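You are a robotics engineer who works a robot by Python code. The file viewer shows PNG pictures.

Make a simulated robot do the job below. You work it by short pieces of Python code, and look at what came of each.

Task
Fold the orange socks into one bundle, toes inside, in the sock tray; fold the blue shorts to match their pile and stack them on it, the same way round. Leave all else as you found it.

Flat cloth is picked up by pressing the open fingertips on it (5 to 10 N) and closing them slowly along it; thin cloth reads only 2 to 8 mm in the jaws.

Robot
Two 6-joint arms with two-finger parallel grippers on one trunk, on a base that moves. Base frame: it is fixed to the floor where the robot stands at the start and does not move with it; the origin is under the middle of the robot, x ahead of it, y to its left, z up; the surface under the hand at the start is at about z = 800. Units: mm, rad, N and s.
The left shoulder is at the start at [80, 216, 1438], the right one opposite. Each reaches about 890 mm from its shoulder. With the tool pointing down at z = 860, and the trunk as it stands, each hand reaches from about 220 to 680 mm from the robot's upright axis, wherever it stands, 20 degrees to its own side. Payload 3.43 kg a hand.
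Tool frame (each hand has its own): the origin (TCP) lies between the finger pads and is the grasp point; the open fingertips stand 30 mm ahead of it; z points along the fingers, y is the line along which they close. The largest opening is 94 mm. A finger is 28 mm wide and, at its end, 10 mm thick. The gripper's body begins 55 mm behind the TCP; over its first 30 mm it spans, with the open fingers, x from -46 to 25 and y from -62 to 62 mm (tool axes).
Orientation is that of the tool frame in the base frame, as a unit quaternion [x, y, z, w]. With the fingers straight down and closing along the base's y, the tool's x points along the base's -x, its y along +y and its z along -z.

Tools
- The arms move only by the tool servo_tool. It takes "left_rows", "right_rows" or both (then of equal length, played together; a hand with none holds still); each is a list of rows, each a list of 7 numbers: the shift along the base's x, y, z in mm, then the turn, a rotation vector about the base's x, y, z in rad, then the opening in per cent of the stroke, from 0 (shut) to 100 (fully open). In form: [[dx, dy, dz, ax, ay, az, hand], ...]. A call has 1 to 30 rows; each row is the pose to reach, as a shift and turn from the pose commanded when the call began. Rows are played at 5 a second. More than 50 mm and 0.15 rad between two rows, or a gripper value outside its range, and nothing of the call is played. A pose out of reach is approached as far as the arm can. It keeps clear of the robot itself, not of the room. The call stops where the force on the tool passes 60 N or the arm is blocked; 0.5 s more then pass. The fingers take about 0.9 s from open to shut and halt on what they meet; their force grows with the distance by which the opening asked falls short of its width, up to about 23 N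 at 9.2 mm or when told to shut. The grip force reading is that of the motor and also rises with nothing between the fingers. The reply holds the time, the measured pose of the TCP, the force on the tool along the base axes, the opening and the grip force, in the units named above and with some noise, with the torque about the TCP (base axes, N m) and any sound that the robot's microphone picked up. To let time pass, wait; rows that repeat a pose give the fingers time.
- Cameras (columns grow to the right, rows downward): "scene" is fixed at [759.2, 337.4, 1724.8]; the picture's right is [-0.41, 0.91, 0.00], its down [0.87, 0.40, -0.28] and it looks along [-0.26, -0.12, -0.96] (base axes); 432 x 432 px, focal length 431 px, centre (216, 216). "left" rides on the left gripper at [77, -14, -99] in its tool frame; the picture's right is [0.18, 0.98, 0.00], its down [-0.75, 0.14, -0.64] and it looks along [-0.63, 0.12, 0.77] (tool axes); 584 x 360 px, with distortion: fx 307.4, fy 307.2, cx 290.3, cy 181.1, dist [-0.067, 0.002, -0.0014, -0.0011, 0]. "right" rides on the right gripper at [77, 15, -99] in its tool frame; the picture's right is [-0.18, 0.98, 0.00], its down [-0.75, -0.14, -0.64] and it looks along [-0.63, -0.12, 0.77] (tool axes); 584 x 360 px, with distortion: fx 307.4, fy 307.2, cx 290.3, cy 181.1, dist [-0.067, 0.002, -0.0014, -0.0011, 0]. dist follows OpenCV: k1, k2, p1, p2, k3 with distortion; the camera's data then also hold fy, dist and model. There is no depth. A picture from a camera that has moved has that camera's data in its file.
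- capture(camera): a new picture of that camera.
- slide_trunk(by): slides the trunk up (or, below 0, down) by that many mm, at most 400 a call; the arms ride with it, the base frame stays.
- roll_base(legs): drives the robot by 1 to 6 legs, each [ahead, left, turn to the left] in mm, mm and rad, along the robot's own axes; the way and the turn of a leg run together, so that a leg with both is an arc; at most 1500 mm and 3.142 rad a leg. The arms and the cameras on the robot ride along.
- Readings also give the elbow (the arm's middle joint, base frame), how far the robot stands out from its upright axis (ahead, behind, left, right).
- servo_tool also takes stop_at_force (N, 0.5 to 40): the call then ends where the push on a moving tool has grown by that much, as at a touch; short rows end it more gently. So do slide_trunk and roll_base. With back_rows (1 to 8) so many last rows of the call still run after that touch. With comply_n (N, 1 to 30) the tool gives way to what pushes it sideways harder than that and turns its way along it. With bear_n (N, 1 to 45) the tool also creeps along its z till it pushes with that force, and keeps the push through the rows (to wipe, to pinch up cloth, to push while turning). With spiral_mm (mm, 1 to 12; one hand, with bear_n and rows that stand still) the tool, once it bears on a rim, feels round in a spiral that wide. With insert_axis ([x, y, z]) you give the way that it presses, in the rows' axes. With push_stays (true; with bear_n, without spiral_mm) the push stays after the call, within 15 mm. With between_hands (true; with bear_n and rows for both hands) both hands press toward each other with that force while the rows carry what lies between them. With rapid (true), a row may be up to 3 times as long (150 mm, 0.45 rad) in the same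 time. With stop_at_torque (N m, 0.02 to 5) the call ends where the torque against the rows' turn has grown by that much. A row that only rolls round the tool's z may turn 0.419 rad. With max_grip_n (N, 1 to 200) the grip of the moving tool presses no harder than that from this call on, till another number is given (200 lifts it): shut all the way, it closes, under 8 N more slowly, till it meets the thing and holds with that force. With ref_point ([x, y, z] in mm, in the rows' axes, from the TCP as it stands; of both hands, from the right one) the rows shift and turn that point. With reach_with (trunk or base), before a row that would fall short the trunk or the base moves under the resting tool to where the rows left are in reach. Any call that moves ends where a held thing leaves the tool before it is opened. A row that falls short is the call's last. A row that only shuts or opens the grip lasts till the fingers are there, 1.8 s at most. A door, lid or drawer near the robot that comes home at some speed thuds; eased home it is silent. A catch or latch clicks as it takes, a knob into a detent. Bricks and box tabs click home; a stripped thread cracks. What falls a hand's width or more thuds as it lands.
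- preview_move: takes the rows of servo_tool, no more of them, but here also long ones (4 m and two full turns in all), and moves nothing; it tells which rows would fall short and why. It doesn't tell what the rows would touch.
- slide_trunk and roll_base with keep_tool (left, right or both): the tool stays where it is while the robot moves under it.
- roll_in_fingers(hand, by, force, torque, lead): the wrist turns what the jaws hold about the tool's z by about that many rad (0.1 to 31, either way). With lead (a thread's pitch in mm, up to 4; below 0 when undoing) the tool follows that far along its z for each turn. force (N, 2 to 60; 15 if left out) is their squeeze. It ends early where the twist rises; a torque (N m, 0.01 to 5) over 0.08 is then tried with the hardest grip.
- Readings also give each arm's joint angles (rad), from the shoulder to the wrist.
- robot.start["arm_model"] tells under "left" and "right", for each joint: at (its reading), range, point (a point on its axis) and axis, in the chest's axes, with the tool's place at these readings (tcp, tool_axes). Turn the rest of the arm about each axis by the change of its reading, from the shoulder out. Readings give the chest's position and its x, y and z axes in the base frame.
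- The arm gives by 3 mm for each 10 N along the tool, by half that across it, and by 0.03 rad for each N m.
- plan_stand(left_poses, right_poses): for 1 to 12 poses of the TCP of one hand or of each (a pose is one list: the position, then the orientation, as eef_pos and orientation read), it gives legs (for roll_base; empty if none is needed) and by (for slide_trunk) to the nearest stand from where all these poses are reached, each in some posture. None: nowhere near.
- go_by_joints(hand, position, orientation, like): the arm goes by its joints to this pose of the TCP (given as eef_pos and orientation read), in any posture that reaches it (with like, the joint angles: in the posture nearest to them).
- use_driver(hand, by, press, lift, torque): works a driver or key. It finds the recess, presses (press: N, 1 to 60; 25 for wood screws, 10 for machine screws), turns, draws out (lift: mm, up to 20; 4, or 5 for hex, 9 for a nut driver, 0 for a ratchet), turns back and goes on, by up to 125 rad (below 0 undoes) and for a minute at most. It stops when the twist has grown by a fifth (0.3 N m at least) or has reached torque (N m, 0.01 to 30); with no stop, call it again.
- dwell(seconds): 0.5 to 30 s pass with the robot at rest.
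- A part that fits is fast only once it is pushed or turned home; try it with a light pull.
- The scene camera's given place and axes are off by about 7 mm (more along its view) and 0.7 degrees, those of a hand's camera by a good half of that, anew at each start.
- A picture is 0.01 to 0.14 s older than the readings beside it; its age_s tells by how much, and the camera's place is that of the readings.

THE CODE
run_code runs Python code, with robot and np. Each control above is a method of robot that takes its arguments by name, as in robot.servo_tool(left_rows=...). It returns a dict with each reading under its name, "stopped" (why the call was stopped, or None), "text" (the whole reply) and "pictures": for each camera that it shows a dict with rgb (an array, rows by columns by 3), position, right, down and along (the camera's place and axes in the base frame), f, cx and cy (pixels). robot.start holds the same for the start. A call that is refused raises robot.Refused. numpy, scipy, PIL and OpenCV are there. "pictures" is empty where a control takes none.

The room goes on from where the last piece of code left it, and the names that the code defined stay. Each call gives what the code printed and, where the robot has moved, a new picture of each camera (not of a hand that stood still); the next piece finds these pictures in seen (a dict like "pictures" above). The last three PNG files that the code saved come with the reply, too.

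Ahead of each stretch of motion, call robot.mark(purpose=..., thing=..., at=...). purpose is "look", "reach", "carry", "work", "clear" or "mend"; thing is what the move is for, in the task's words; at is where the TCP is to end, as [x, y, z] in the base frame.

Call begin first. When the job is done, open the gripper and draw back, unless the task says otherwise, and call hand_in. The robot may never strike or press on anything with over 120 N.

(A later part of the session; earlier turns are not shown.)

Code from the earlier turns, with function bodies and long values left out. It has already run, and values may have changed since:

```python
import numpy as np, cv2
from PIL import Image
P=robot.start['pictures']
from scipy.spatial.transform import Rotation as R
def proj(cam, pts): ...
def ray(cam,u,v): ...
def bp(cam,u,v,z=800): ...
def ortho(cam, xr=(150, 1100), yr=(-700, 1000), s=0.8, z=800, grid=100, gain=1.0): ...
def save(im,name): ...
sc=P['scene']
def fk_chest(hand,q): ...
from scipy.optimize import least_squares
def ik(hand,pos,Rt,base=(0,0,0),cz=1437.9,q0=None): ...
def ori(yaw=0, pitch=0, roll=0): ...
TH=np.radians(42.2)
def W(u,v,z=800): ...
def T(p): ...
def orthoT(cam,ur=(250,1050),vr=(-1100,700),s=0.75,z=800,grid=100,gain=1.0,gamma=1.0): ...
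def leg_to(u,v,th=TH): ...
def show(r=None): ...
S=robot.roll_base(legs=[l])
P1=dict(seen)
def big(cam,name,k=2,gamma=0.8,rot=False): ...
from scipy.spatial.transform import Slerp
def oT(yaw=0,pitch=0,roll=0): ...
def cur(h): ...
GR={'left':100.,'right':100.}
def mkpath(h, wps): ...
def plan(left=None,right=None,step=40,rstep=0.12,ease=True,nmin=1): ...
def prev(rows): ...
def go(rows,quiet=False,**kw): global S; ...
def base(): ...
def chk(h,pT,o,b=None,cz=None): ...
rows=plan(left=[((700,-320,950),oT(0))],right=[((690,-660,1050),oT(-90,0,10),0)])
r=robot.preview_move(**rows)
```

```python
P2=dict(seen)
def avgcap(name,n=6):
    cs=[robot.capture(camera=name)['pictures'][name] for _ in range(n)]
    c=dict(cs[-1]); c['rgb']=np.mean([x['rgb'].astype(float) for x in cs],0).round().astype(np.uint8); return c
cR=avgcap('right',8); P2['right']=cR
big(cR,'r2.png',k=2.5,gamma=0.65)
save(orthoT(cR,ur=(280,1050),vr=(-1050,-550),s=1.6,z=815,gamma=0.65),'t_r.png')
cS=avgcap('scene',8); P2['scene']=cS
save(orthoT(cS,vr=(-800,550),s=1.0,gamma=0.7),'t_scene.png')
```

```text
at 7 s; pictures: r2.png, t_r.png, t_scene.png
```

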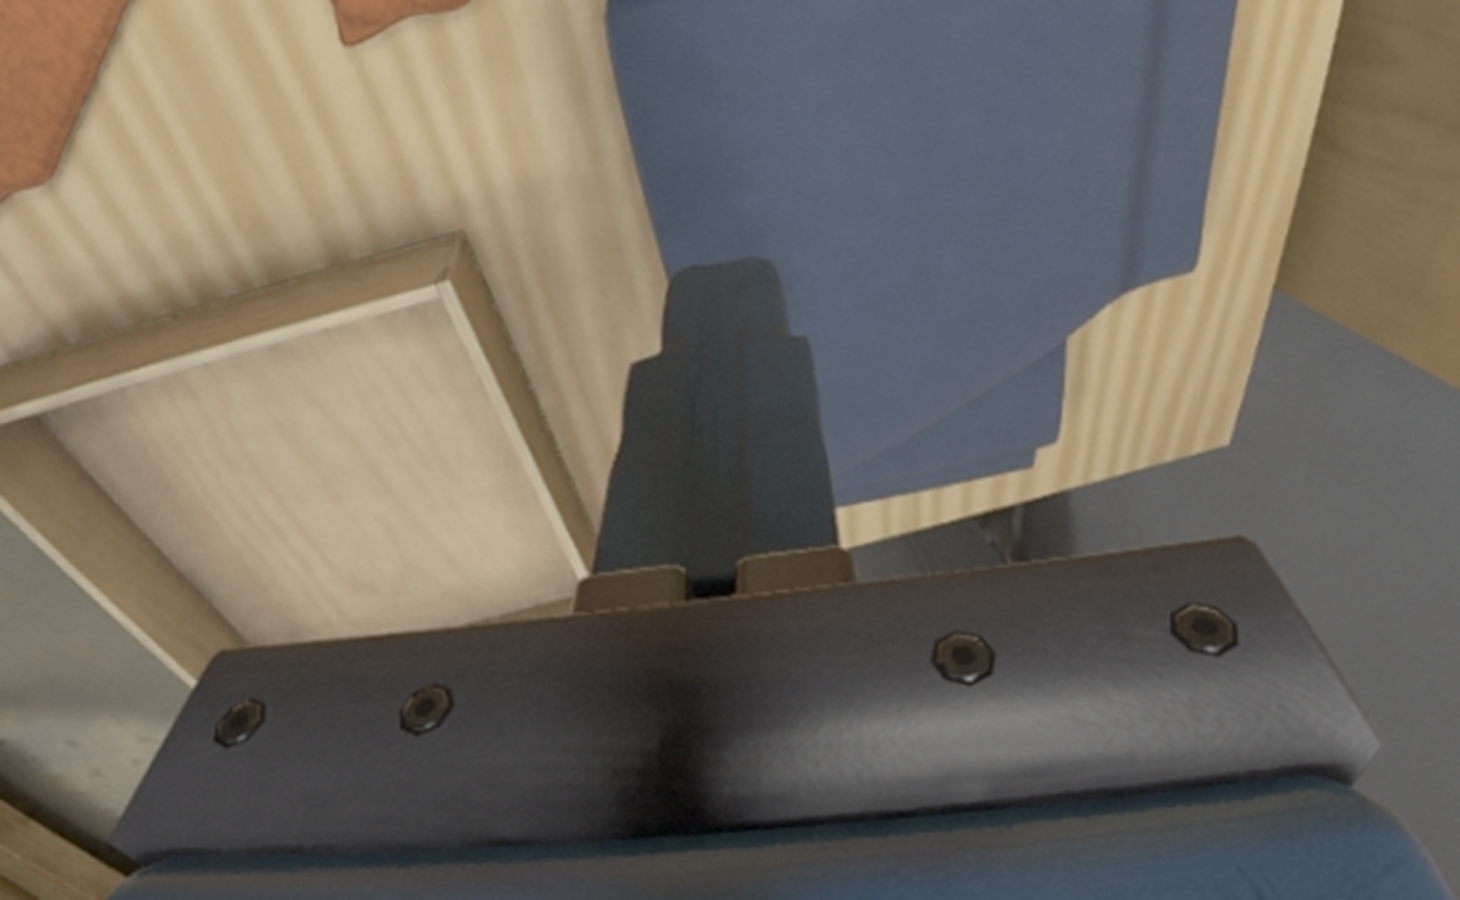

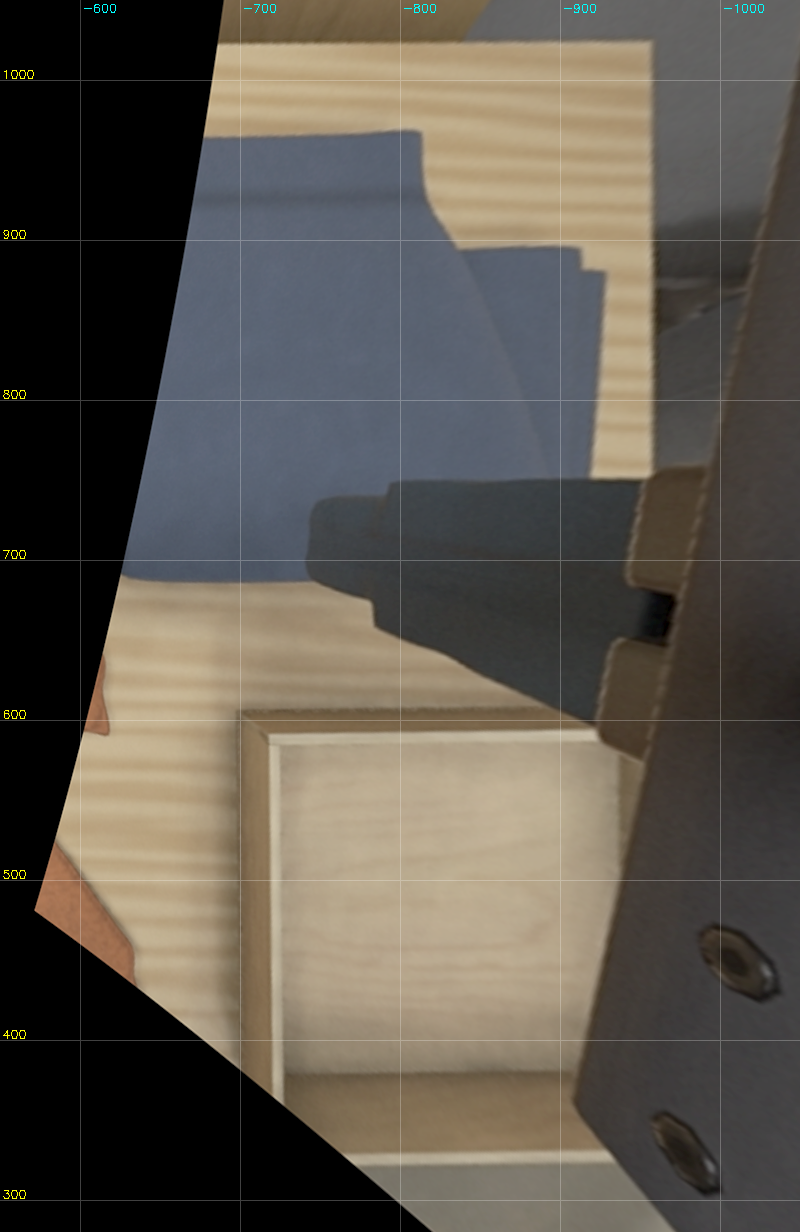

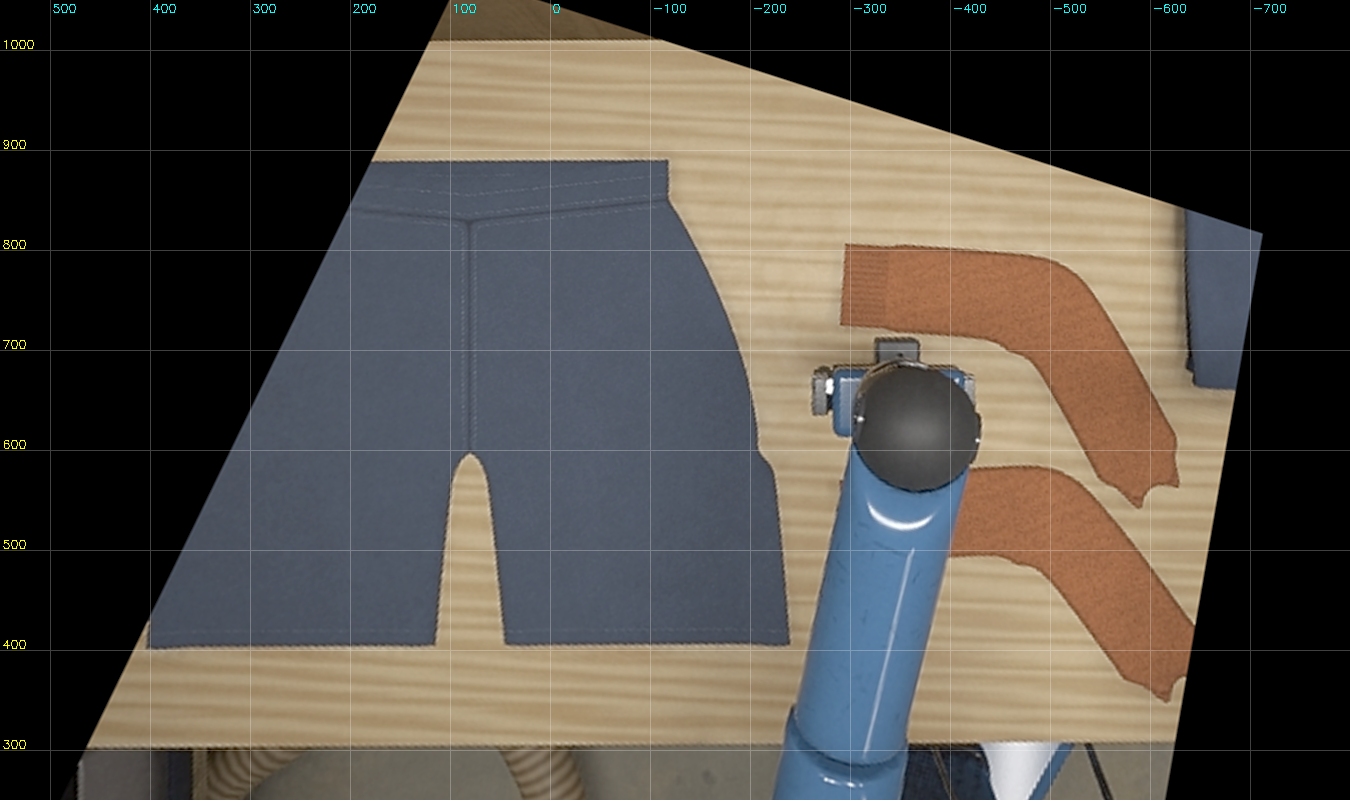

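```python
def crop(cam,box,name,k=8,gamma=0.6,step=10):
    x0,y0,x1,y1=box
    a=np.clip(255*(cam['rgb'][y0:y1,x0:x1]/255.)**gamma,0,255).astype(np.uint8)
    a=cv2.resize(a,None,fx=k,fy=k,interpolation=cv2.INTER_CUBIC)
    for x in range((x0//step+1)*step,x1,step):
        c=int((x-x0+0.5)*k); cv2.line(a,(c,0),(c,8),(255,255,0),1); cv2.putText(a,str(x),(c-10,20),0,0.35,(255,255,0),1)
    for y in range((y0//step+1)*step,y1,step):
        r=int((y-y0+0.5)*k); cv2.line(a,(0,r),(8,r),(255,255,0),1); cv2.putText(a,str(y),(10,r+4),0,0.35,(255,255,0),1)
    if name: save(a,name)
    return a
crop(P1['right'],(0,90,280,310),'c1.png',k=5)
crop(P2['scene'],(0,325,70,432),'c2.png',k=9)
cL=avgcap('left',8); P2['left']=cL
crop(cL,(0,150,70,270),'c3.png',k=8)
```

```text
at 7 s; pictures: c1.png, c2.png, c3.png
```

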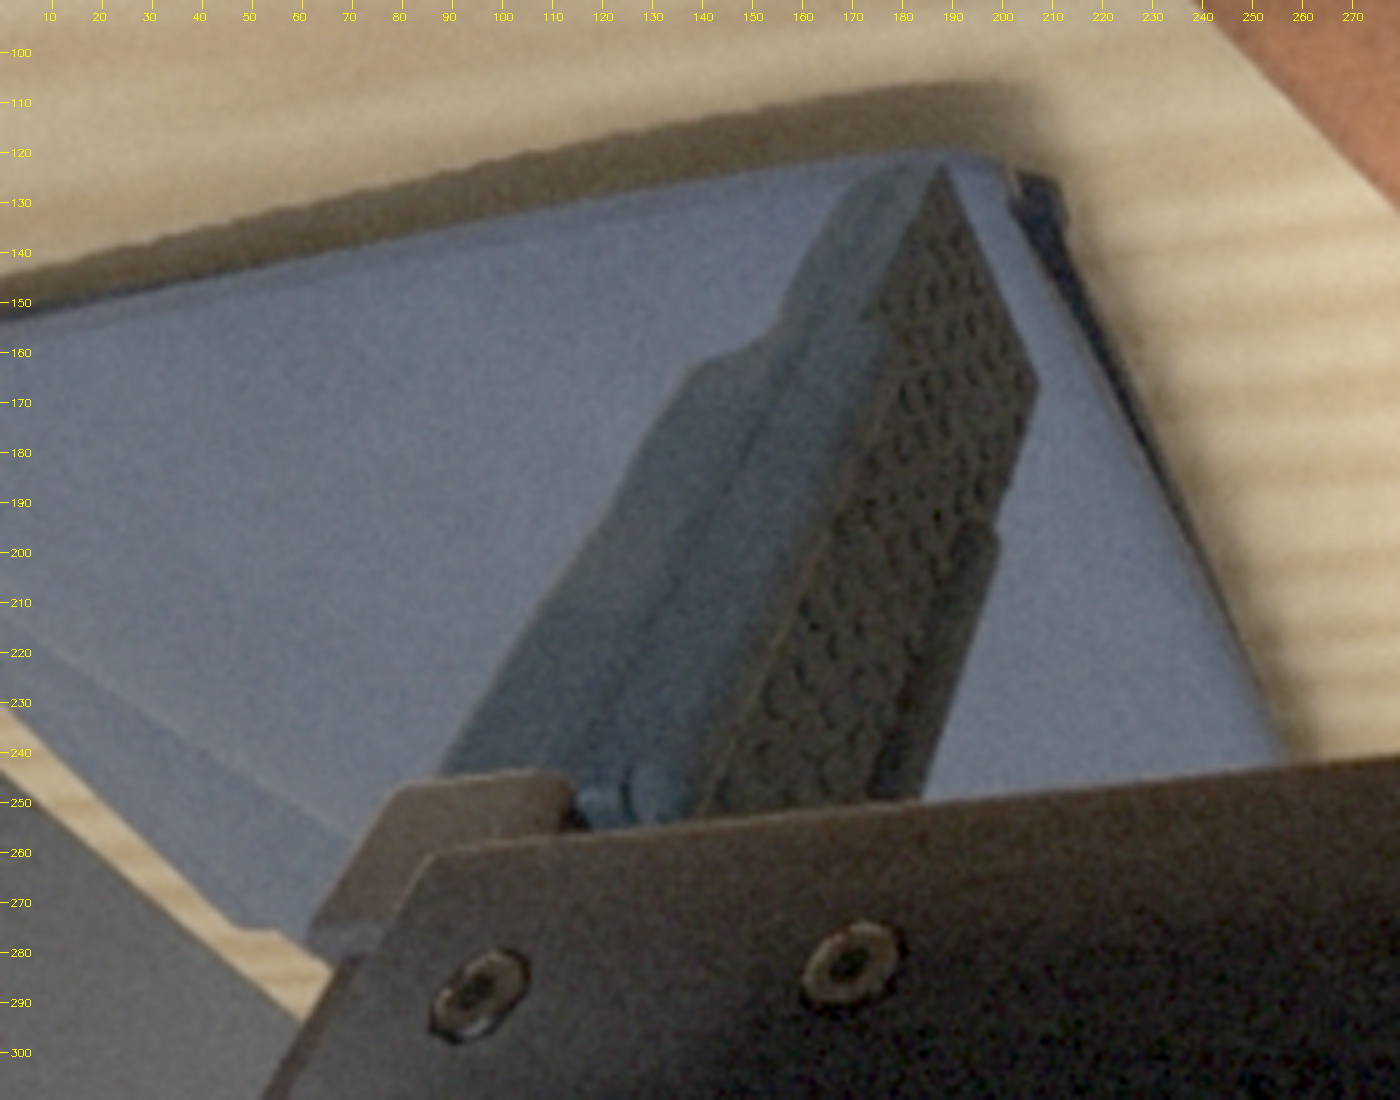

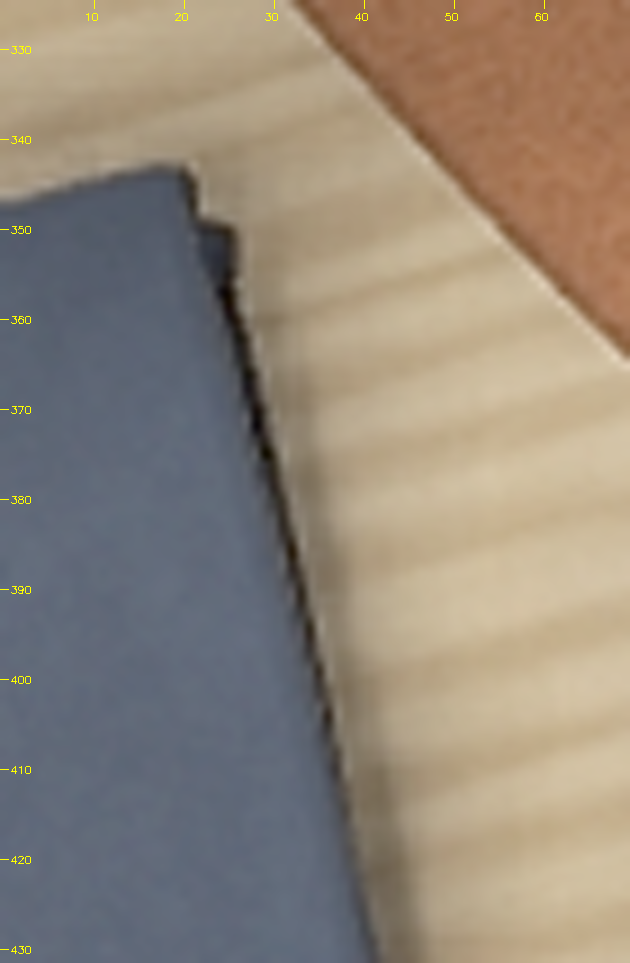

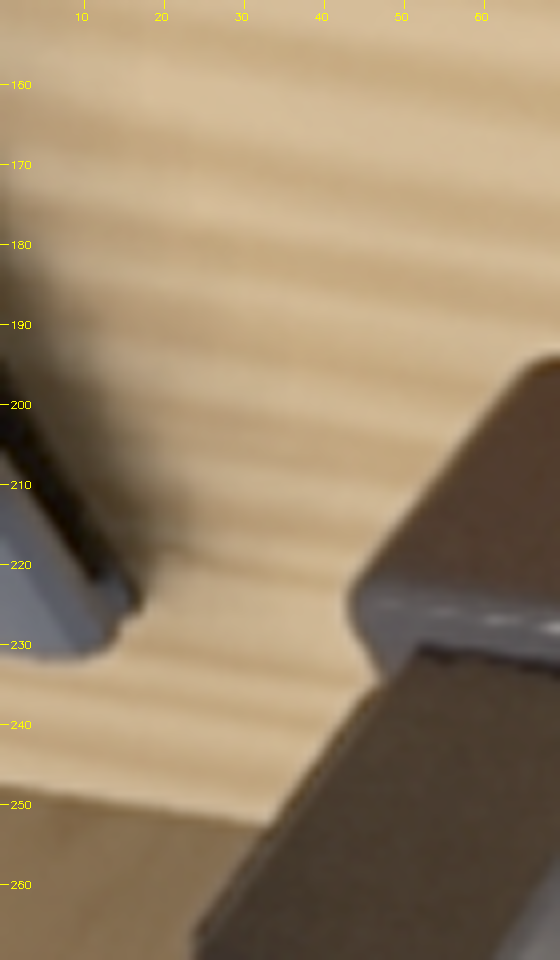

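```python
from scipy.spatial import cKDTree
from scipy import ndimage as ndi
def rays(cam,uv):
    uv=np.asarray(uv,float).reshape(-1,2)
    if 'dist' in cam:
        K=np.array([[cam['f'],0,cam['cx']],[0,cam['fy'],cam['cy']],[0,0,1]])
        p=cv2.undistortPointsIter(uv[:,None,:],K,np.array(cam['dist']),None,None,(3,30,1e-9))[:,0]
    else: p=(uv-[cam['cx'],cam['cy']])/cam['f']
    return np.c_[p,np.ones(len(p))]
def bpn(cam,n,z):
    d=n@np.array([cam['right'],cam['down'],cam['along']]); t=(z-cam['position'][2])/d[:,2]
    return cam['position']+t[:,None]*d
def bT(cam,u,v,z): return T(bp(cam,u,v,z)).round(1)
def adj(cam,x):
    c=dict(cam); M=np.array([cam['right'],cam['down'],cam['along']]).T
    c['position']=cam['position']+M@x[:3]; M2=M@R.from_rotvec(x[3:6]).as_matrix()
    c['right'],c['down'],c['along']=M2.T; return c
def masks(cam):
    a=cv2.GaussianBlur(cam['rgb'],(0,0),0.8).astype(float)+1
    r,g,b=a[...,0],a[...,1],a[...,2]
    orange=(r/g>1.45)&(r>70)
    blue=(b/r>1.05)&(b>45)&(b/r<2.0)&(g<110)
    wood=(r/g>1.05)&(r/g<1.4)&(r>125)&(g/b>1.15)
    return orange,blue,wood
def edges(cam,which):
    o,b,w=masks(cam); m=o if which=='o' else b
    m=ndi.binary_opening(m,iterations=2)
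    cs,_=cv2.findContours(m.astype(np.uint8),cv2.RETR_LIST,cv2.CHAIN_APPROX_NONE)
    cs=[c[:,0] for c in cs if len(c)>60]
    if not cs: return np.zeros((0,2))
    g=cv2.GaussianBlur(cam['rgb'][...,1].astype(np.float32),(0,0),0.6)
    sm=cv2.GaussianBlur(m.astype(np.float32),(0,0),2); gy,gx=np.gradient(sm)
    out=[]; ts=np.arange(-4,4.01,0.25)
    for c in cs:
        for x,y in c:
            if x<6 or y<6 or x>m.shape[1]-7 or y>m.shape[0]-7: continue
            n=-np.array([gx[y,x],gy[y,x]]); nn=np.linalg.norm(n)
            if nn<1e-3: continue
            n/=nn
            if not w[int(round(y+5*n[1])),int(round(x+5*n[0]))]: continue
            pr=ndi.map_coordinates(g,[y+ts*n[1],x+ts*n[0]],order=1); k=np.argmax(np.gradient(pr))
            out.append([x+ts[k]*n[0],y+ts[k]*n[1]])
    return np.array(out).reshape(-1,2)
def allE(cam): return np.vstack([edges(cam,'o'),edges(cam,'b')])
refs=[P['scene'],P1['scene'],P2['scene']]
Es=np.vstack([edges(P['scene'],'o'),edges(P2['scene'],'b')]); ns=rays(sc,Es)
t=T(bpn(sc,ns,802)); keep=(t[:,0]>330)&(t[:,0]<950)&~((t[:,1]<-628)&(t[:,0]>650)); ns=ns[keep]
views=[('left',P['left']),('left',P1['left']),('left',P2['left']),('right',P['right']),('right',P1['right']),('right',P2['right'])]
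obs=[]
for h,c in views:
    n=rays(c,allE(c)); t=T(bpn(c,n,802))
    ref=T(bpn(sc,ns,802))[:,:2]+[13,8]; d,_=cKDTree(ref).query(t[:,:2])
    k=(d<12)&~((t[:,1]<-620)&(t[:,0]>660)); obs.append((h,c,n[k][::2])); print(h,k.sum(),len(k))
def res(x,full=False):
    z=x[18]; ref=T(bpn(adj(sc,x[:6]),ns,z))[:,:2]; tr=cKDTree(ref); out=[]
    for h,c,n in obs:
        t=T(bpn(adj(c,x[6:12] if h=='left' else x[12:18]),n,z))[:,:2]
        _,ii=tr.query(t,k=5); nb=ref[ii]; mu=nb.mean(1); dd=nb-mu[:,None]
        C=np.einsum('nki,nkj->nij',dd,dd); ang=0.5*np.arctan2(2*C[:,0,1],C[:,0,0]-C[:,1,1])
        out.append(np.abs(-(t-mu)[:,0]*np.sin(ang)+(t-mu)[:,1]*np.cos(ang)))
    if full: return out
    pri=np.r_[x[:3]/[5,5,8],x[3:6]/0.008,x[6:9]/2.5,x[9:12]/0.0045,x[12:15]/2.5,x[15:18]/0.0045,(z-803)/4]
    return np.r_[np.concatenate(out)/4,pri]
x0=np.zeros(19); x0[18]=803
sol=least_squares(res,x0,loss='soft_l1',f_scale=1,x_scale=np.r_[[1,1,1,.002,.002,.002]*3,1],diff_step=None)
XC=sol.x; print(XC.round(4)); print([np.round(np.median(o),2) for o in res(XC,True)])
```

```text
left 552 556
left 600 662
left 622 622
right 364 409
right 491 545
right 100 390
[ 6.288900e+00  1.241900e+00  4.620000e+00 -1.330000e-02  1.100000e-03
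 -6.100000e-03  4.577000e-01  2.799000e-01 -9.977000e-01 -8.600000e-03
 -6.300000e-03  2.200000e-03  3.693600e+00 -1.150100e+00 -1.427600e+00
 -1.100000e-02 -1.520000e-02 -8.200000e-03  8.028193e+02]
[np.float64(0.7), np.float64(0.56), np.float64(0.38), np.float64(0.69), np.float64(0.64), np.float64(0.66)]
at 7 s; pictures: none, as the robot has not moved
```

```python
def C(name,cam): return adj(cam,XC[{'scene':slice(0,6),'left':slice(6,12),'right':slice(12,18)}[name]])
def tri(obs):
    A=np.zeros((3,3)); b=np.zeros(3); L=[]
    for c,(u,v) in obs:
        d=ray(c,u,v); M=np.eye(3)-np.outer(d,d); A+=M; b+=M@c['position']; L.append((M,c['position']))
    p=np.linalg.solve(A,b); return T(p).round(1),[round(float(np.linalg.norm(M@(p-o))),1) for M,o in L]
r1=C('right',P1['right']); r2=C('right',P2['right']); s2=C('scene',P2['scene']); l2=C('left',P2['left'])
print('hem corner low',tri([(r1,(46,275)),(r2,(413.5,186))]))
print('near-left top',tri([(r1,(199,121.5)),(s2,(20,343.3))]))
print('near-left low',tri([(r1,(210.5,125.5)),(s2,(25.3,350))]))
for z in [815,825,835]:
    print(z,'waist far-left',bT(l2,12,231,z),'waist far right',bT(r2,478,108,z),'hem2',bT(r2,422.5,177,z),'near edge',bT(r2,250,50,z),bT(r1,100,135,z))
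print('tray bottom corner',bT(r2,185,93,800),'top corner',[bT(r2,177.5,112.5,z) for z in (840,850,860)])
print('tray near rim',[bT(r2,40,237,z) for z in (840,850,860)],'near floor',bT(r2,50,203,806),'right floor',bT(r2,200,245,806))
print('table edge',bT(r2,491,177,800))
s0=C('scene',P['scene'])
save(orthoT(s0,ur=(330,880),vr=(-720,-230),s=2.2,z=803,grid=50),'t_scene.png')
save(orthoT(r2,ur=(280,1050),vr=(-1050,-550),s=1.6,z=825,gamma=0.65,grid=50),'t_r.png')
```

```text
hem corner low (array([ 870. , -921.8,  826.2]), [3.2, 3.2])
near-left top (array([ 686. , -626.2,  826.9]), [0.0, 0.0])
near-left low (array([ 700. , -625.6,  809.7]), [0.0, 0.0])
815 waist far-left [ 963.9 -626.5  815. ] waist far right [ 963.7 -814.5  815. ] hem2 [ 891.6 -915.8  815. ] near edge [ 683.4 -674.   815. ] [ 688.  -724.2  815. ]
825 waist far-left [ 949.3 -614.   825. ] waist far right [ 955.6 -807.6  825. ] hem2 [ 885.7 -905.9  825. ] near edge [ 683.6 -671.3  825. ] [ 683.3 -715.6  825. ]
835 waist far-left [ 934.7 -601.5  835. ] waist far right [ 947.5 -800.7  835. ] hem2 [ 879.7 -896.   835. ] near edge [ 683.8 -668.6  835. ] [ 678.5 -706.9  835. ]
tray bottom corner [ 597.9 -706.3  800. ] top corner [array([ 592.9, -710.4,  840. ]), array([ 596. , -706.3,  850. ]), array([ 599.2, -702.2,  860. ])]
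tray near rim [array([ 343. , -828.6,  840. ]), array([ 354.2, -820.7,  850. ]), array([ 365.4, -812.8,  860. ])] near floor [ 362.2 -801.6  806. ] right floor [ 521.1 -952.6  806. ]
table edge [1031.7 -972.5  800. ]
at 7 s; pictures: t_scene.png, t_r.png
```

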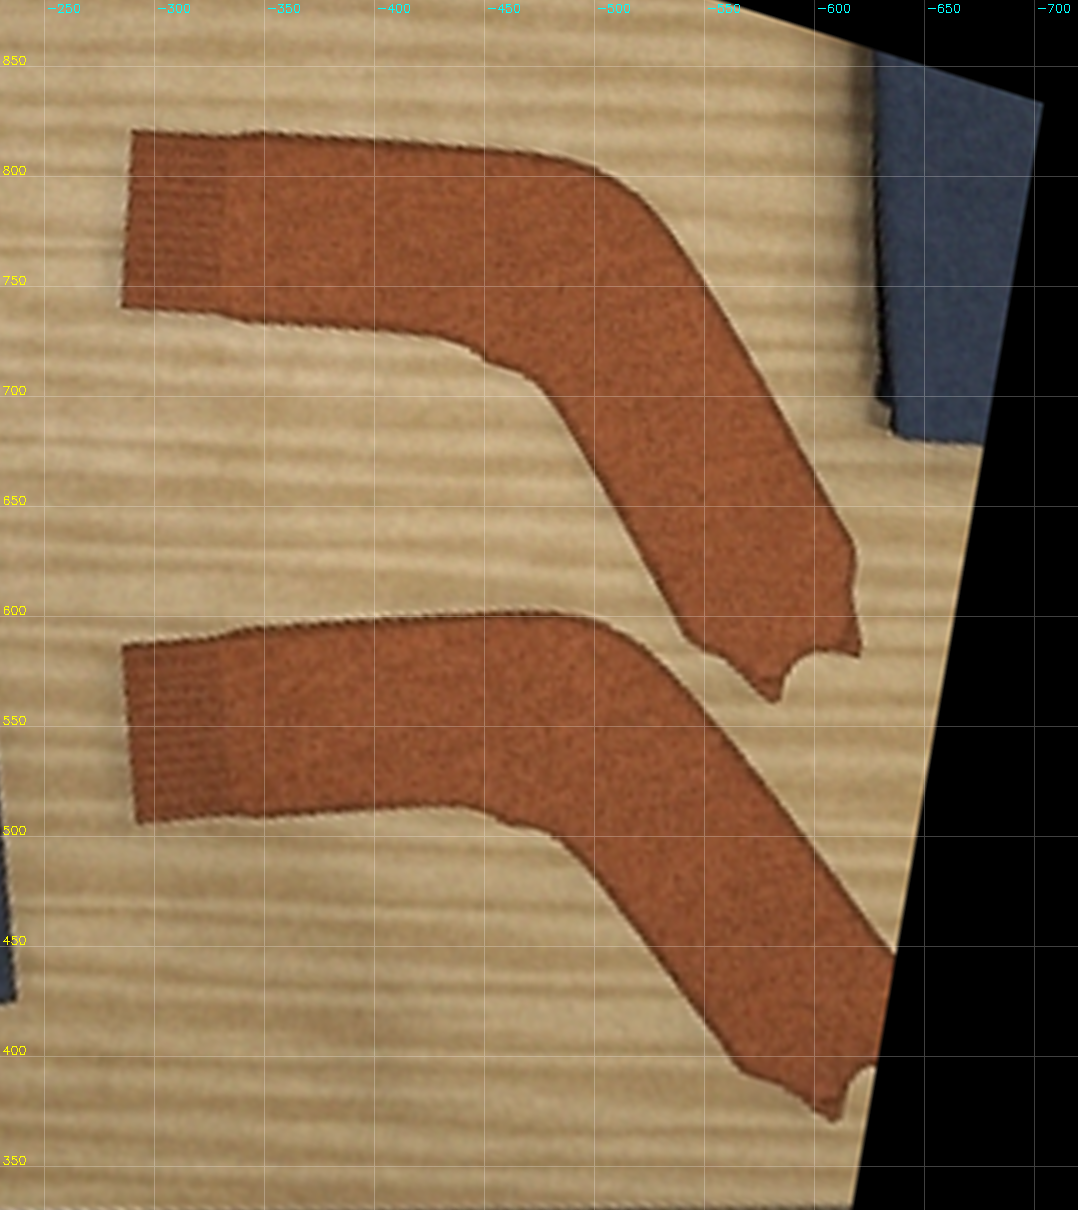

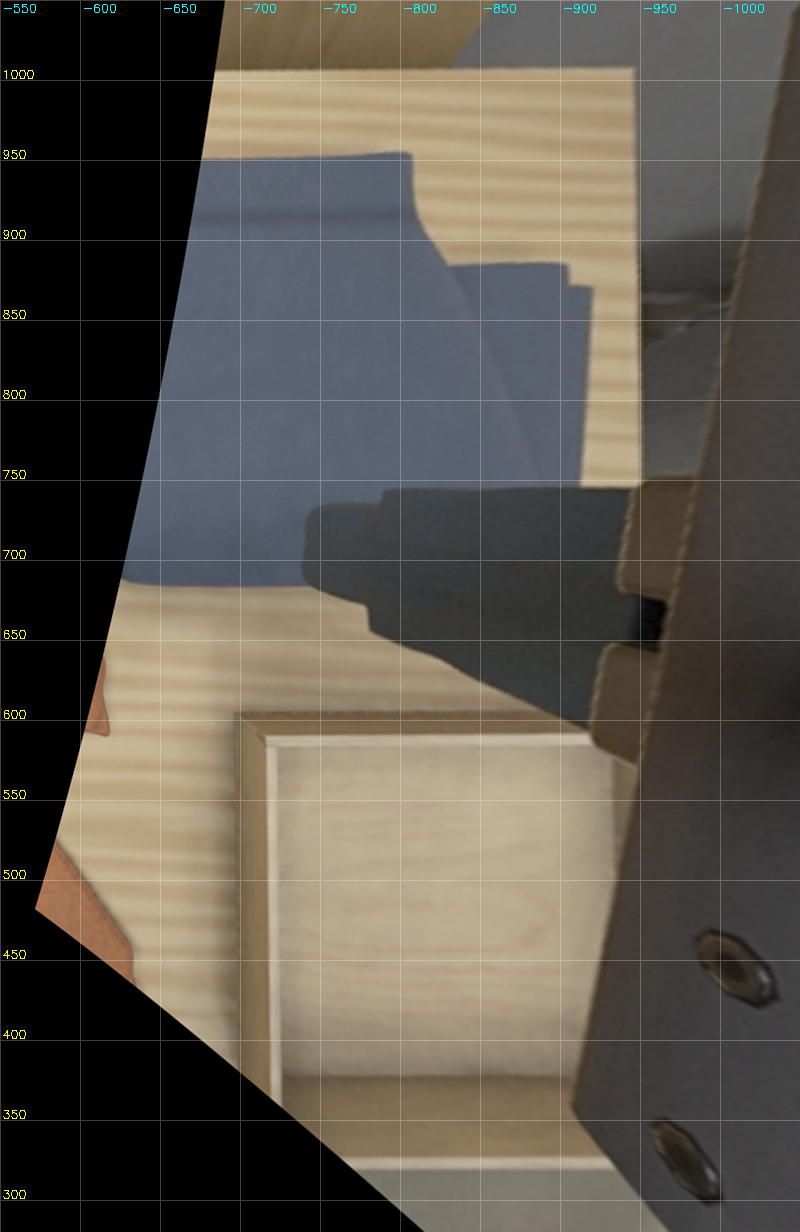

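```python
def rot2(a): a=np.radians(a); return np.array([[np.cos(a),-np.sin(a)],[np.sin(a),np.cos(a)]])
# rigid match of sock B to sock A from the outlines
Eo=T(bpn(s0,rays(s0,edges(P['scene'],'o')),804))[:,:2]
lab,n=ndi.label(masks(P['scene'])[0]); 
isB=(Eo[:,0]>610)|((Eo[:,1]<-535)&(Eo[:,0]-555>-(-(Eo[:,1]+575))*0.9))
EB=Eo[isB]; EA=Eo[~isB]; tr=cKDTree(EA)
cB=np.array([781,-288.])
def BA(p,x): return (np.asarray(p)-cB)@rot2(x[2]).T+x[:2]
xs=least_squares(lambda x: tr.query(BA(EB,x))[0],[546,-289,7.8],loss='cauchy',f_scale=2).x; print(xs,np.median(tr.query(BA(EB,xs))[0]))
dl=rot2(-3.3)@np.array([0,-1.]); df=np.array([-0.857,-0.515])
gL=cB+dl*42; gR=np.array([585,-600.])-df*40
print(gL,gR,BA(gL,xs),BA(gR,xs))
for cz in [1438,1400,1385]:
    print(cz,chk('left',(*gL,830),oT(-3.3),cz=cz),chk('right',(*gR,830),oT(-59),cz=cz),chk('left',(*BA(gL,xs),930),oT(4),cz=cz),chk('right',(*BA(gR,xs),930),oT(-51),cz=cz))
rows=plan(left=[((*gL,880),oT(-3.3),60),((*gL,832),)],right=[((*gR,900),oT(-59),60),((*gR,832),)])
prev(rows)
```

```text
[ 547.69495502 -288.52436768    8.02353463] 0.8996918528260236
[ 778.58231087 -329.9303563 ] [ 619.28 -579.4 ] [ 551.15356587 -330.38172081] [ 428.23162925 -599.64465342]
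1438 (array([-0.18,  0.85,  0.  ,  0.22,  0.  , -1.05,  0.11]), np.float64(13.0)) (array([-0.2 ,  0.16,  0.  ,  1.37,  0.  , -1.53,  1.24]), np.float64(0.0)) (array([-0.29, -0.01,  0.  ,  1.88,  0.  , -1.87,  0.35]), np.float64(0.0)) (array([-0.29, -0.37,  0.  ,  2.21,  0.  , -1.84,  1.19]), np.float64(0.0))
1400 (array([-0.18,  0.77,  0.  ,  0.49,  0.  , -1.26,  0.11]), np.float64(0.0)) (array([-0.2 ,  0.15,  0.  ,  1.5 ,  0.  , -1.65,  1.24]), np.float64(0.0)) (array([-0.29,  0.02,  0.  ,  1.97,  0.  , -1.99,  0.35]), np.float64(0.0)) (array([-0.29, -0.34,  0.  ,  2.31,  0.  , -1.97,  1.19]), np.float64(0.0))
1385 (array([-0.18,  0.73,  0.  ,  0.63,  0.  , -1.36,  0.11]), np.float64(0.0)) (array([-0.2 ,  0.15,  0.  ,  1.55,  0.  , -1.7 ,  1.24]), np.float64(0.0)) (array([-0.29,  0.02,  0.  ,  2.  ,  0.  , -2.01,  0.35]), np.float64(7.6)) (array([-0.29, -0.34,  0.  ,  2.35,  0.  , -2.01,  1.19]), np.float64(2.4))
8 rows; left hand would fall short: row 7, 8 (row 7: the arm is stretched; short by 7.0 mm and 0.0 rad; the last pose is in reach with the trunk moved by -150.0 mm; with reach_with the robot looks for a place from which the rows are in reach)
at 7 s; pictures: scene
```

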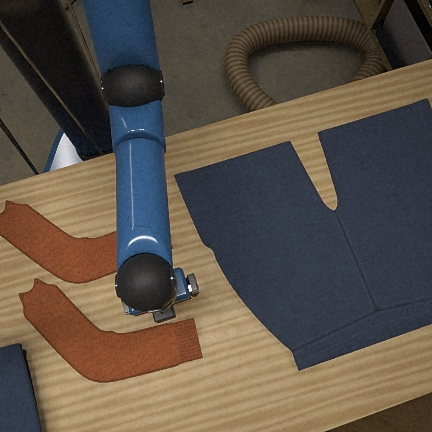

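```python
robot.mark(purpose='reach',thing='far orange sock',at=W(*gL,833).round().tolist())
S=robot.slide_trunk(by=-45); show()
rows=plan(left=[((gL[0]-8,gL[1],875),oT(-3.3),60),((*gL,843),)],right=[((gR[0]+5,gR[1]-5,885),oT(-59),60),((*gR,843),)],step=35)
r=robot.preview_move(**rows); print(r['text'])
if 'every row' in r['text']: go(rows)
```

```text
left T [ 699.6 -319.3  905.4] ypr [ 0.1 -0.   0. ] F [-0.5, -0.7, 1.4] w 94.1 gf 0.0 q [-0.183, 0.393, 0.0, 1.412, 0.0, -1.806, 0.185]
right T [ 689.4 -659.8 1005.5] ypr [-90.    0.    9.8] F [-0.4, 2.0, -1.4] w 0.0 gf 18.3 q [-0.003, 0.33, 0.0, 1.829, 0.0, -1.988, 1.576]
base [ 137.5 -448.6] 0.26 chest z 1393.0 t 8.5 stopped None
every row is in reach
left T [ 778.  -329.9  842.5] ypr [-3.3  0.1 -0.1] F [0.6, -0.2, 1.6] w 55.7 gf 0.1 q [-0.175, 0.707, 0.0, 0.682, 0.003, -1.388, 0.115]
right T [ 619.1 -578.9  843. ] ypr [-59.2   0.1   0.2] F [-1.1, 1.3, 0.8] w 56.6 gf 0.1 q [-0.202, 0.147, 0.0, 1.566, 0.0, -1.707, 1.236]
base [ 137.4 -448.7] 0.26 chest z 1393.0 t 10.5 stopped None
at 11 s; pictures: scene, right, left
```

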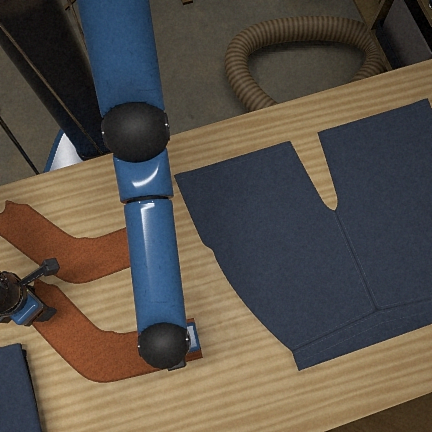

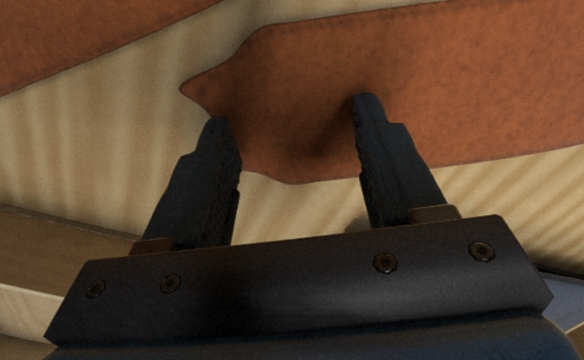

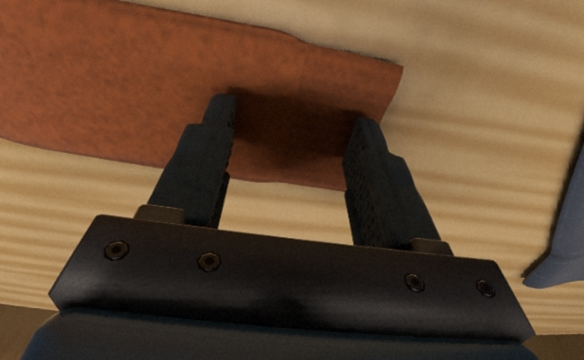

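```python
def pinch_rows(h,shiftT=(0,0),nwait=5,nclose=8,nhold=2):
    g0=GR[h]; d=W(shiftT[0],shiftT[1],0); rows=[[0,0,0,0,0,0,g0]]*nwait
    for i in range(1,nclose+1): rows.append([*map(float,d*i/nclose),0,0,0,float(g0*(1-i/nclose))])
    rows+=[rows[-1]]*nhold
    return rows
robot.mark(purpose='reach',thing='far orange sock',at=W(*(gL+dl*24),831).round().tolist())
go(dict(left_rows=pinch_rows('left',dl*24,nwait=6),right_rows=pinch_rows('right',-df*24,nwait=6)),bear_n=7); print(S['text'])
```

```text
left T [ 776.6 -354.7  832.5] ypr [-3.3  0.4 -0.2] F [-0.8, 0.5, 3.2] w 0.0 gf 18.4 q [-0.218, 0.756, 0.0, 0.555, 0.002, -1.304, 0.159]
right T [ 640.  -567.2  831.9] ypr [-59.3   0.2   0.1] F [-0.7, -2.1, 6.8] w 4.2 gf 22.6 q [-0.22, 0.216, 0.0, 1.438, -0.003, -1.651, 1.255]
base [ 137.4 -448.7] 0.26 chest z 1393.1 t 14.1 stopped None
clock: 14.1
left_eef_pos: [813.5, 258.9, 832.5]
left_orientation: [-0.333, 0.943, 0.0, 0.004]
left_ft_force: [-0.8, 0.5, 3.2]
left_mean force: [-0.62, 0.32, 1.67]
left_wrist_torque: [-0.16, -0.1, 0.05]
left_grip_width: 0.0
left_gripper_force: 18.4
left_joint angles: [-0.218, 0.756, 0.0, 0.555, 0.002, -1.304, 0.159]
left_elbow: [555.0, 112.0, 1155.0]
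right_eef_pos: [855.1, 9.7, 831.9]
right_orientation: [0.149, 0.989, 0.001, 0.002]
right_ft_force: [-0.7, -2.1, 6.8]
right_mean force: [-0.81, -2.34, 6.77]
right_wrist_torque: [0.1, -0.21, 0.12]
right_grip_width: 4.2
right_gripper_force: 22.6
right_joint angles: [-0.22, 0.216, 0.0, 1.438, -0.003, -1.651, 1.255]
right_elbow: [671.0, -251.0, 1047.0]
left joints allow a turn about the tool's z of: [3.142, -2.793]
right joints allow a turn about the tool's z of: [1.745, -4.189]
trunk travel left (down, up): [-725.0, 115.0]
robot x, y, heading: [403.2, -240.1, 0.741]
stands out: [690.0, 360.0, 370.0, 380.0]
chest position: [400.3, -239.2, 1393.1]
chest axes: [[0.7404, 0.6721, 0.0012], [-0.6721, 0.7404, -0.0001], [-0.001, -0.0008, 1.0]]
at 14 s; pictures: scene, right, left
```

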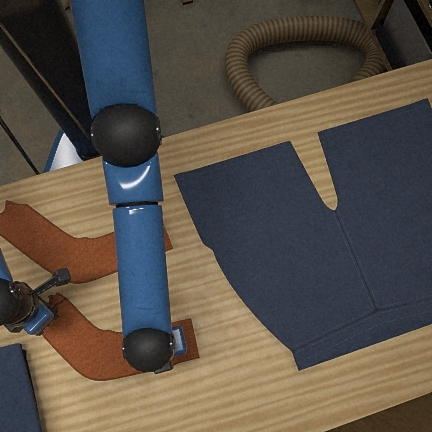

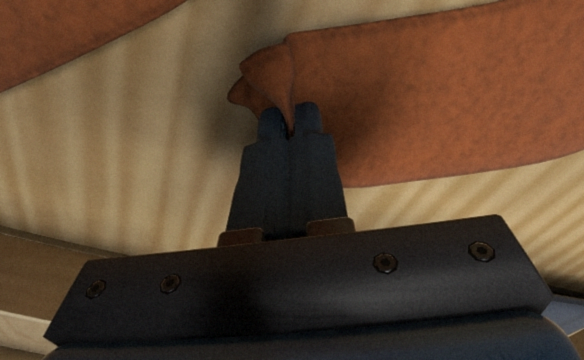

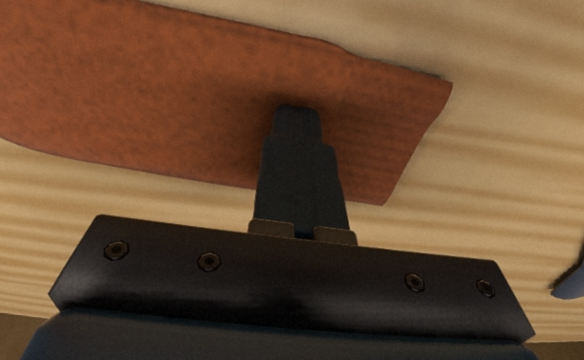

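```python
l=C('left',seen['left']); c1=bT(l,452,82,804); c2=bT(l,385,205,804); print(c1,c2)
gL2=(c1[:2]+c2[:2])/2+dl*44; print(gL2)
p=T(S['left_eef_pos'])
robot.mark(purpose='mend',thing='cuff of the far orange sock',at=W(*gL2,831).round().tolist())
rows=plan(left=[((p[0],p[1],842),oT(-3.3),0),((*gL2,842),None,60),((*gL2,837),None,60)],step=8,ease=False)
go(rows)
go(dict(left_rows=[[0,0,0,0,0,0,60]]*8),bear_n=8,push_stays=True); print(S['text'])
```

```text
[ 740.1 -288.4  804. ] [ 817.4 -293.5  804. ]
[ 776.21718281 -334.87703993]
left T [ 775.8 -334.4  835.6] ypr [-3.3 -0.3  0.1] F [0.3, 0.3, 2.1] w 56.6 gf 0.1 q [-0.185, 0.728, 0.0, 0.616, -0.002, -1.351, 0.126]
right T [ 640.3 -567.2  831.9] ypr [-59.3   0.2   0.1] F [-1.4, -2.4, 8.1] w 4.2 gf 23.5 q [-0.22, 0.216, 0.0, 1.438, -0.003, -1.651, 1.255]
base [ 137.4 -448.7] 0.26 chest z 1393.0 t 15.9 stopped None
left T [ 777.1 -335.2  832.2] ypr [-3.3 -0.2  0.2] F [-1.6, 0.4, 7.0] w 56.6 gf 0.1 q [-0.185, 0.75, 0.0, 0.562, -0.002, -1.318, 0.127]
right T [ 640.1 -567.2  831.9] ypr [-59.3   0.3   0.3] F [-0.5, -1.6, 7.3] w 4.2 gf 22.9 q [-0.22, 0.216, 0.0, 1.436, -0.003, -1.649, 1.255]
base [ 137.4 -448.7] 0.26 chest z 1393.0 t 17.7 stopped None
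clock: 17.7
left_eef_pos: [800.8, 273.7, 832.2]
left_orientation: [-0.333, 0.943, 0.001, -0.002]
left_ft_force: [-1.6, 0.4, 7.0]
left_mean force: [-1.18, 0.33, 5.69]
left_still pressing with: 8
left_wrist_torque: [-0.09, 0.01, 0.05]
left_grip_width: 56.6
left_gripper_force: 0.1
left_joint angles: [-0.185, 0.75, 0.0, 0.562, -0.002, -1.318, 0.127]
left_elbow: [549.0, 119.0, 1153.0]
right_eef_pos: [855.2, 9.8, 831.9]
right_orientation: [0.149, 0.989, 0.002, 0.003]
right_ft_force: [-0.5, -1.6, 7.3]
right_mean force: [-0.61, -1.83, 7.19]
right_wrist_torque: [0.12, -0.2, 0.12]
right_grip_width: 4.2
right_gripper_force: 22.9
right_joint angles: [-0.22, 0.216, 0.0, 1.436, -0.003, -1.649, 1.255]
right_elbow: [671.0, -251.0, 1047.0]
left joints allow a turn about the tool's z of: [3.142, -2.793]
trunk travel left (down, up): [-725.0, 115.0]
robot x, y, heading: [403.2, -240.1, 0.741]
stands out: [690.0, 360.0, 370.0, 380.0]
chest position: [400.0, -239.5, 1393.0]
chest axes: [[0.7404, 0.6721, 0.0016], [-0.6721, 0.7404, -0.0001], [-0.0012, -0.001, 1.0]]
at 18 s; pictures: scene, left
```

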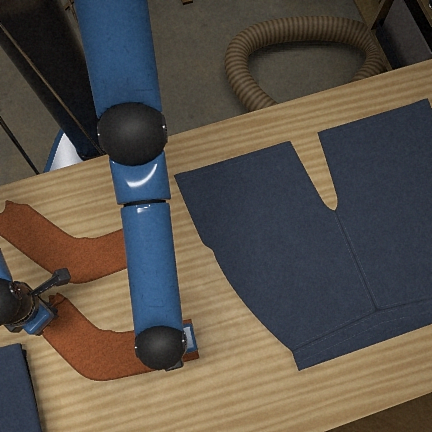

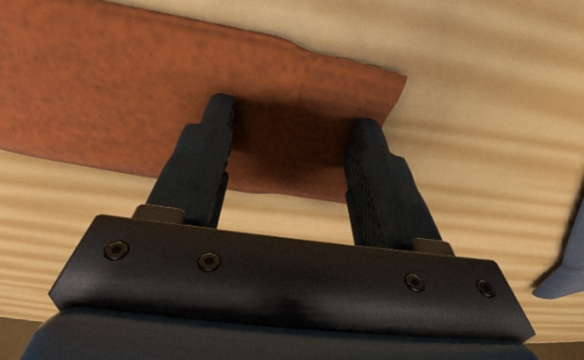

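```python
def pinch_rows(h,shiftT=(0,0),nwait=5,nclose=8,nhold=2,dz=0):
    g0=GR[h]; rows=[[0,0,0,0,0,0,g0]]*nwait
    d=W(shiftT[0],shiftT[1],dz)
    for i in range(1,nclose+1): rows.append([*map(float,d*i/nclose),0,0,0,float(g0*(1-i/nclose))])
    rows+=[rows[-1]]*nhold
    return rows
go(dict(left_rows=pinch_rows('left',dl*20,nwait=4,dz=-1)),bear_n=10)
```

```text
left T [ 777.4 -353.8  832.1] ypr [-3.2 -0.1  0.1] F [-1.9, 2.1, 11.9] w 4.5 gf 21.2 q [-0.218, 0.78, 0.0, 0.506, -0.002, -1.288, 0.161]
right T [ 640.2 -567.1  831.9] ypr [-59.3   0.3   0.2] F [0.1, -1.6, 6.2] w 4.2 gf 22.6 q [-0.22, 0.216, 0.0, 1.436, -0.003, -1.649, 1.255]
base [ 137.5 -448.6] 0.26 chest z 1393.1 t 20.7 stopped None
at 21 s; pictures: scene, left
```

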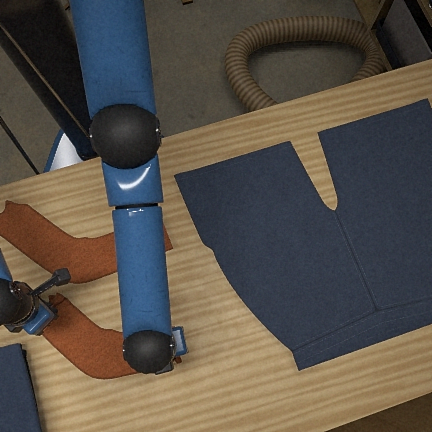

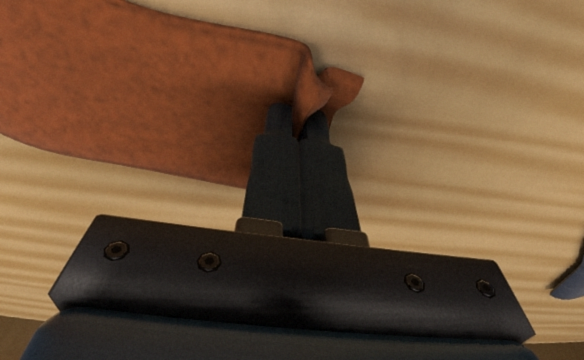

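```python
pL=T(S['left_eef_pos'])[:2]; pR=T(S['right_eef_pos'])[:2]
fL=BA(pL,xs); fR=BA(pR,xs); ch=(fR-fL)/np.linalg.norm(fR-fL); n=np.array([-ch[1],ch[0]]); print(fL,fR,n)
yl,yr=-3.3+xs[2],-59.3+xs[2]
def wp(f,d,z,y): return ((*(f+n*d),z),oT(y))
Lw=[((pL[0]-10,pL[1],870),oT(-3)),((pL[0]-50,pL[1]-15,925),oT(0))]
Rw=[((pR[0]-10,pR[1],870),oT(-59)),((pR[0]-55,pR[1]-22,925),oT(-56))]
for d,z in [(118,932),(90,922),(62,905),(36,880),(14,855),(0,840)]:
    Lw.append(wp(fL,d,z,yl)); Rw.append(wp(fR,d,z,yr))
rows=plan(left=Lw,right=Rw,step=16)
r=robot.preview_move(**rows); print(len(rows['left_rows']),r['text'])
if 'every row' in r['text']:
    robot.mark(purpose='carry',thing='far orange sock onto the near sock',at=W(*fL,840).round().tolist())
    go(rows)
```

```text
[ 553.35136189 -354.20641672] [ 447.21926638 -584.56825883] [ 0.90824234 -0.41844457]
23 every row is in reach
left T [ 552.3 -355.8  836.1] ypr [ 4.5  0.  -0.3] F [0.4, 1.5, 4.3] w 4.5 gf 21.0 q [-0.356, 0.003, 0.0, 1.716, 0.002, -1.717, 0.436]
right T [ 447.2 -584.1  836.3] ypr [-51.   -0.3  -0. ] F [0.2, 2.0, 0.3] w 4.2 gf 22.5 q [-0.321, -0.314, 0.0, 2.014, 0.005, -1.703, 1.213]
base [ 137.5 -448.6] 0.26 chest z 1393.1 t 25.7 stopped None
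at 26 s; pictures: scene, right, left
```

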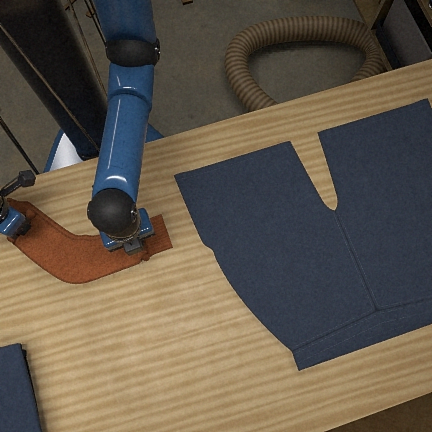

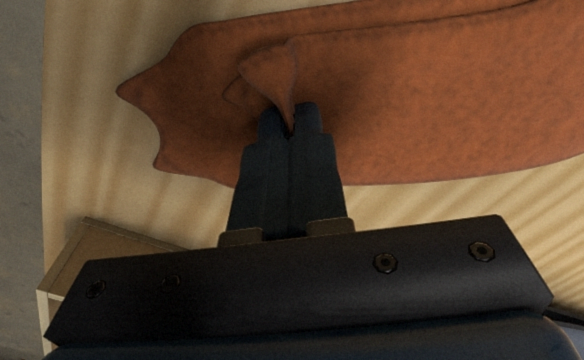

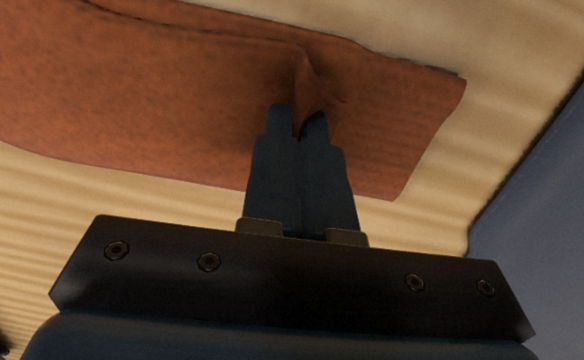

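```python
def view(name,cam=None,out=None,**kw):
    cam=C(name,cam if cam is not None else avgcap(name,4)); kw.setdefault('gamma',0.8); kw.setdefault('z',805); kw.setdefault('grid',50)
    im=orthoT(cam,**kw)
    if out: save(im,out)
    return im
kw=dict(ur=(330,680),vr=(-700,-240),s=2.2)
a=view('scene',**kw); 
for p in EA: cv2.circle(a,(int((-240-p[1])*2.2),int((680-p[0])*2.2)),1,(0,255,0),-1)
save(a,'a.png'); view('left',out='b.png',**kw); view('right',out='c.png',**kw);
```

```text
at 26 s; pictures: a.png, b.png, c.png
```

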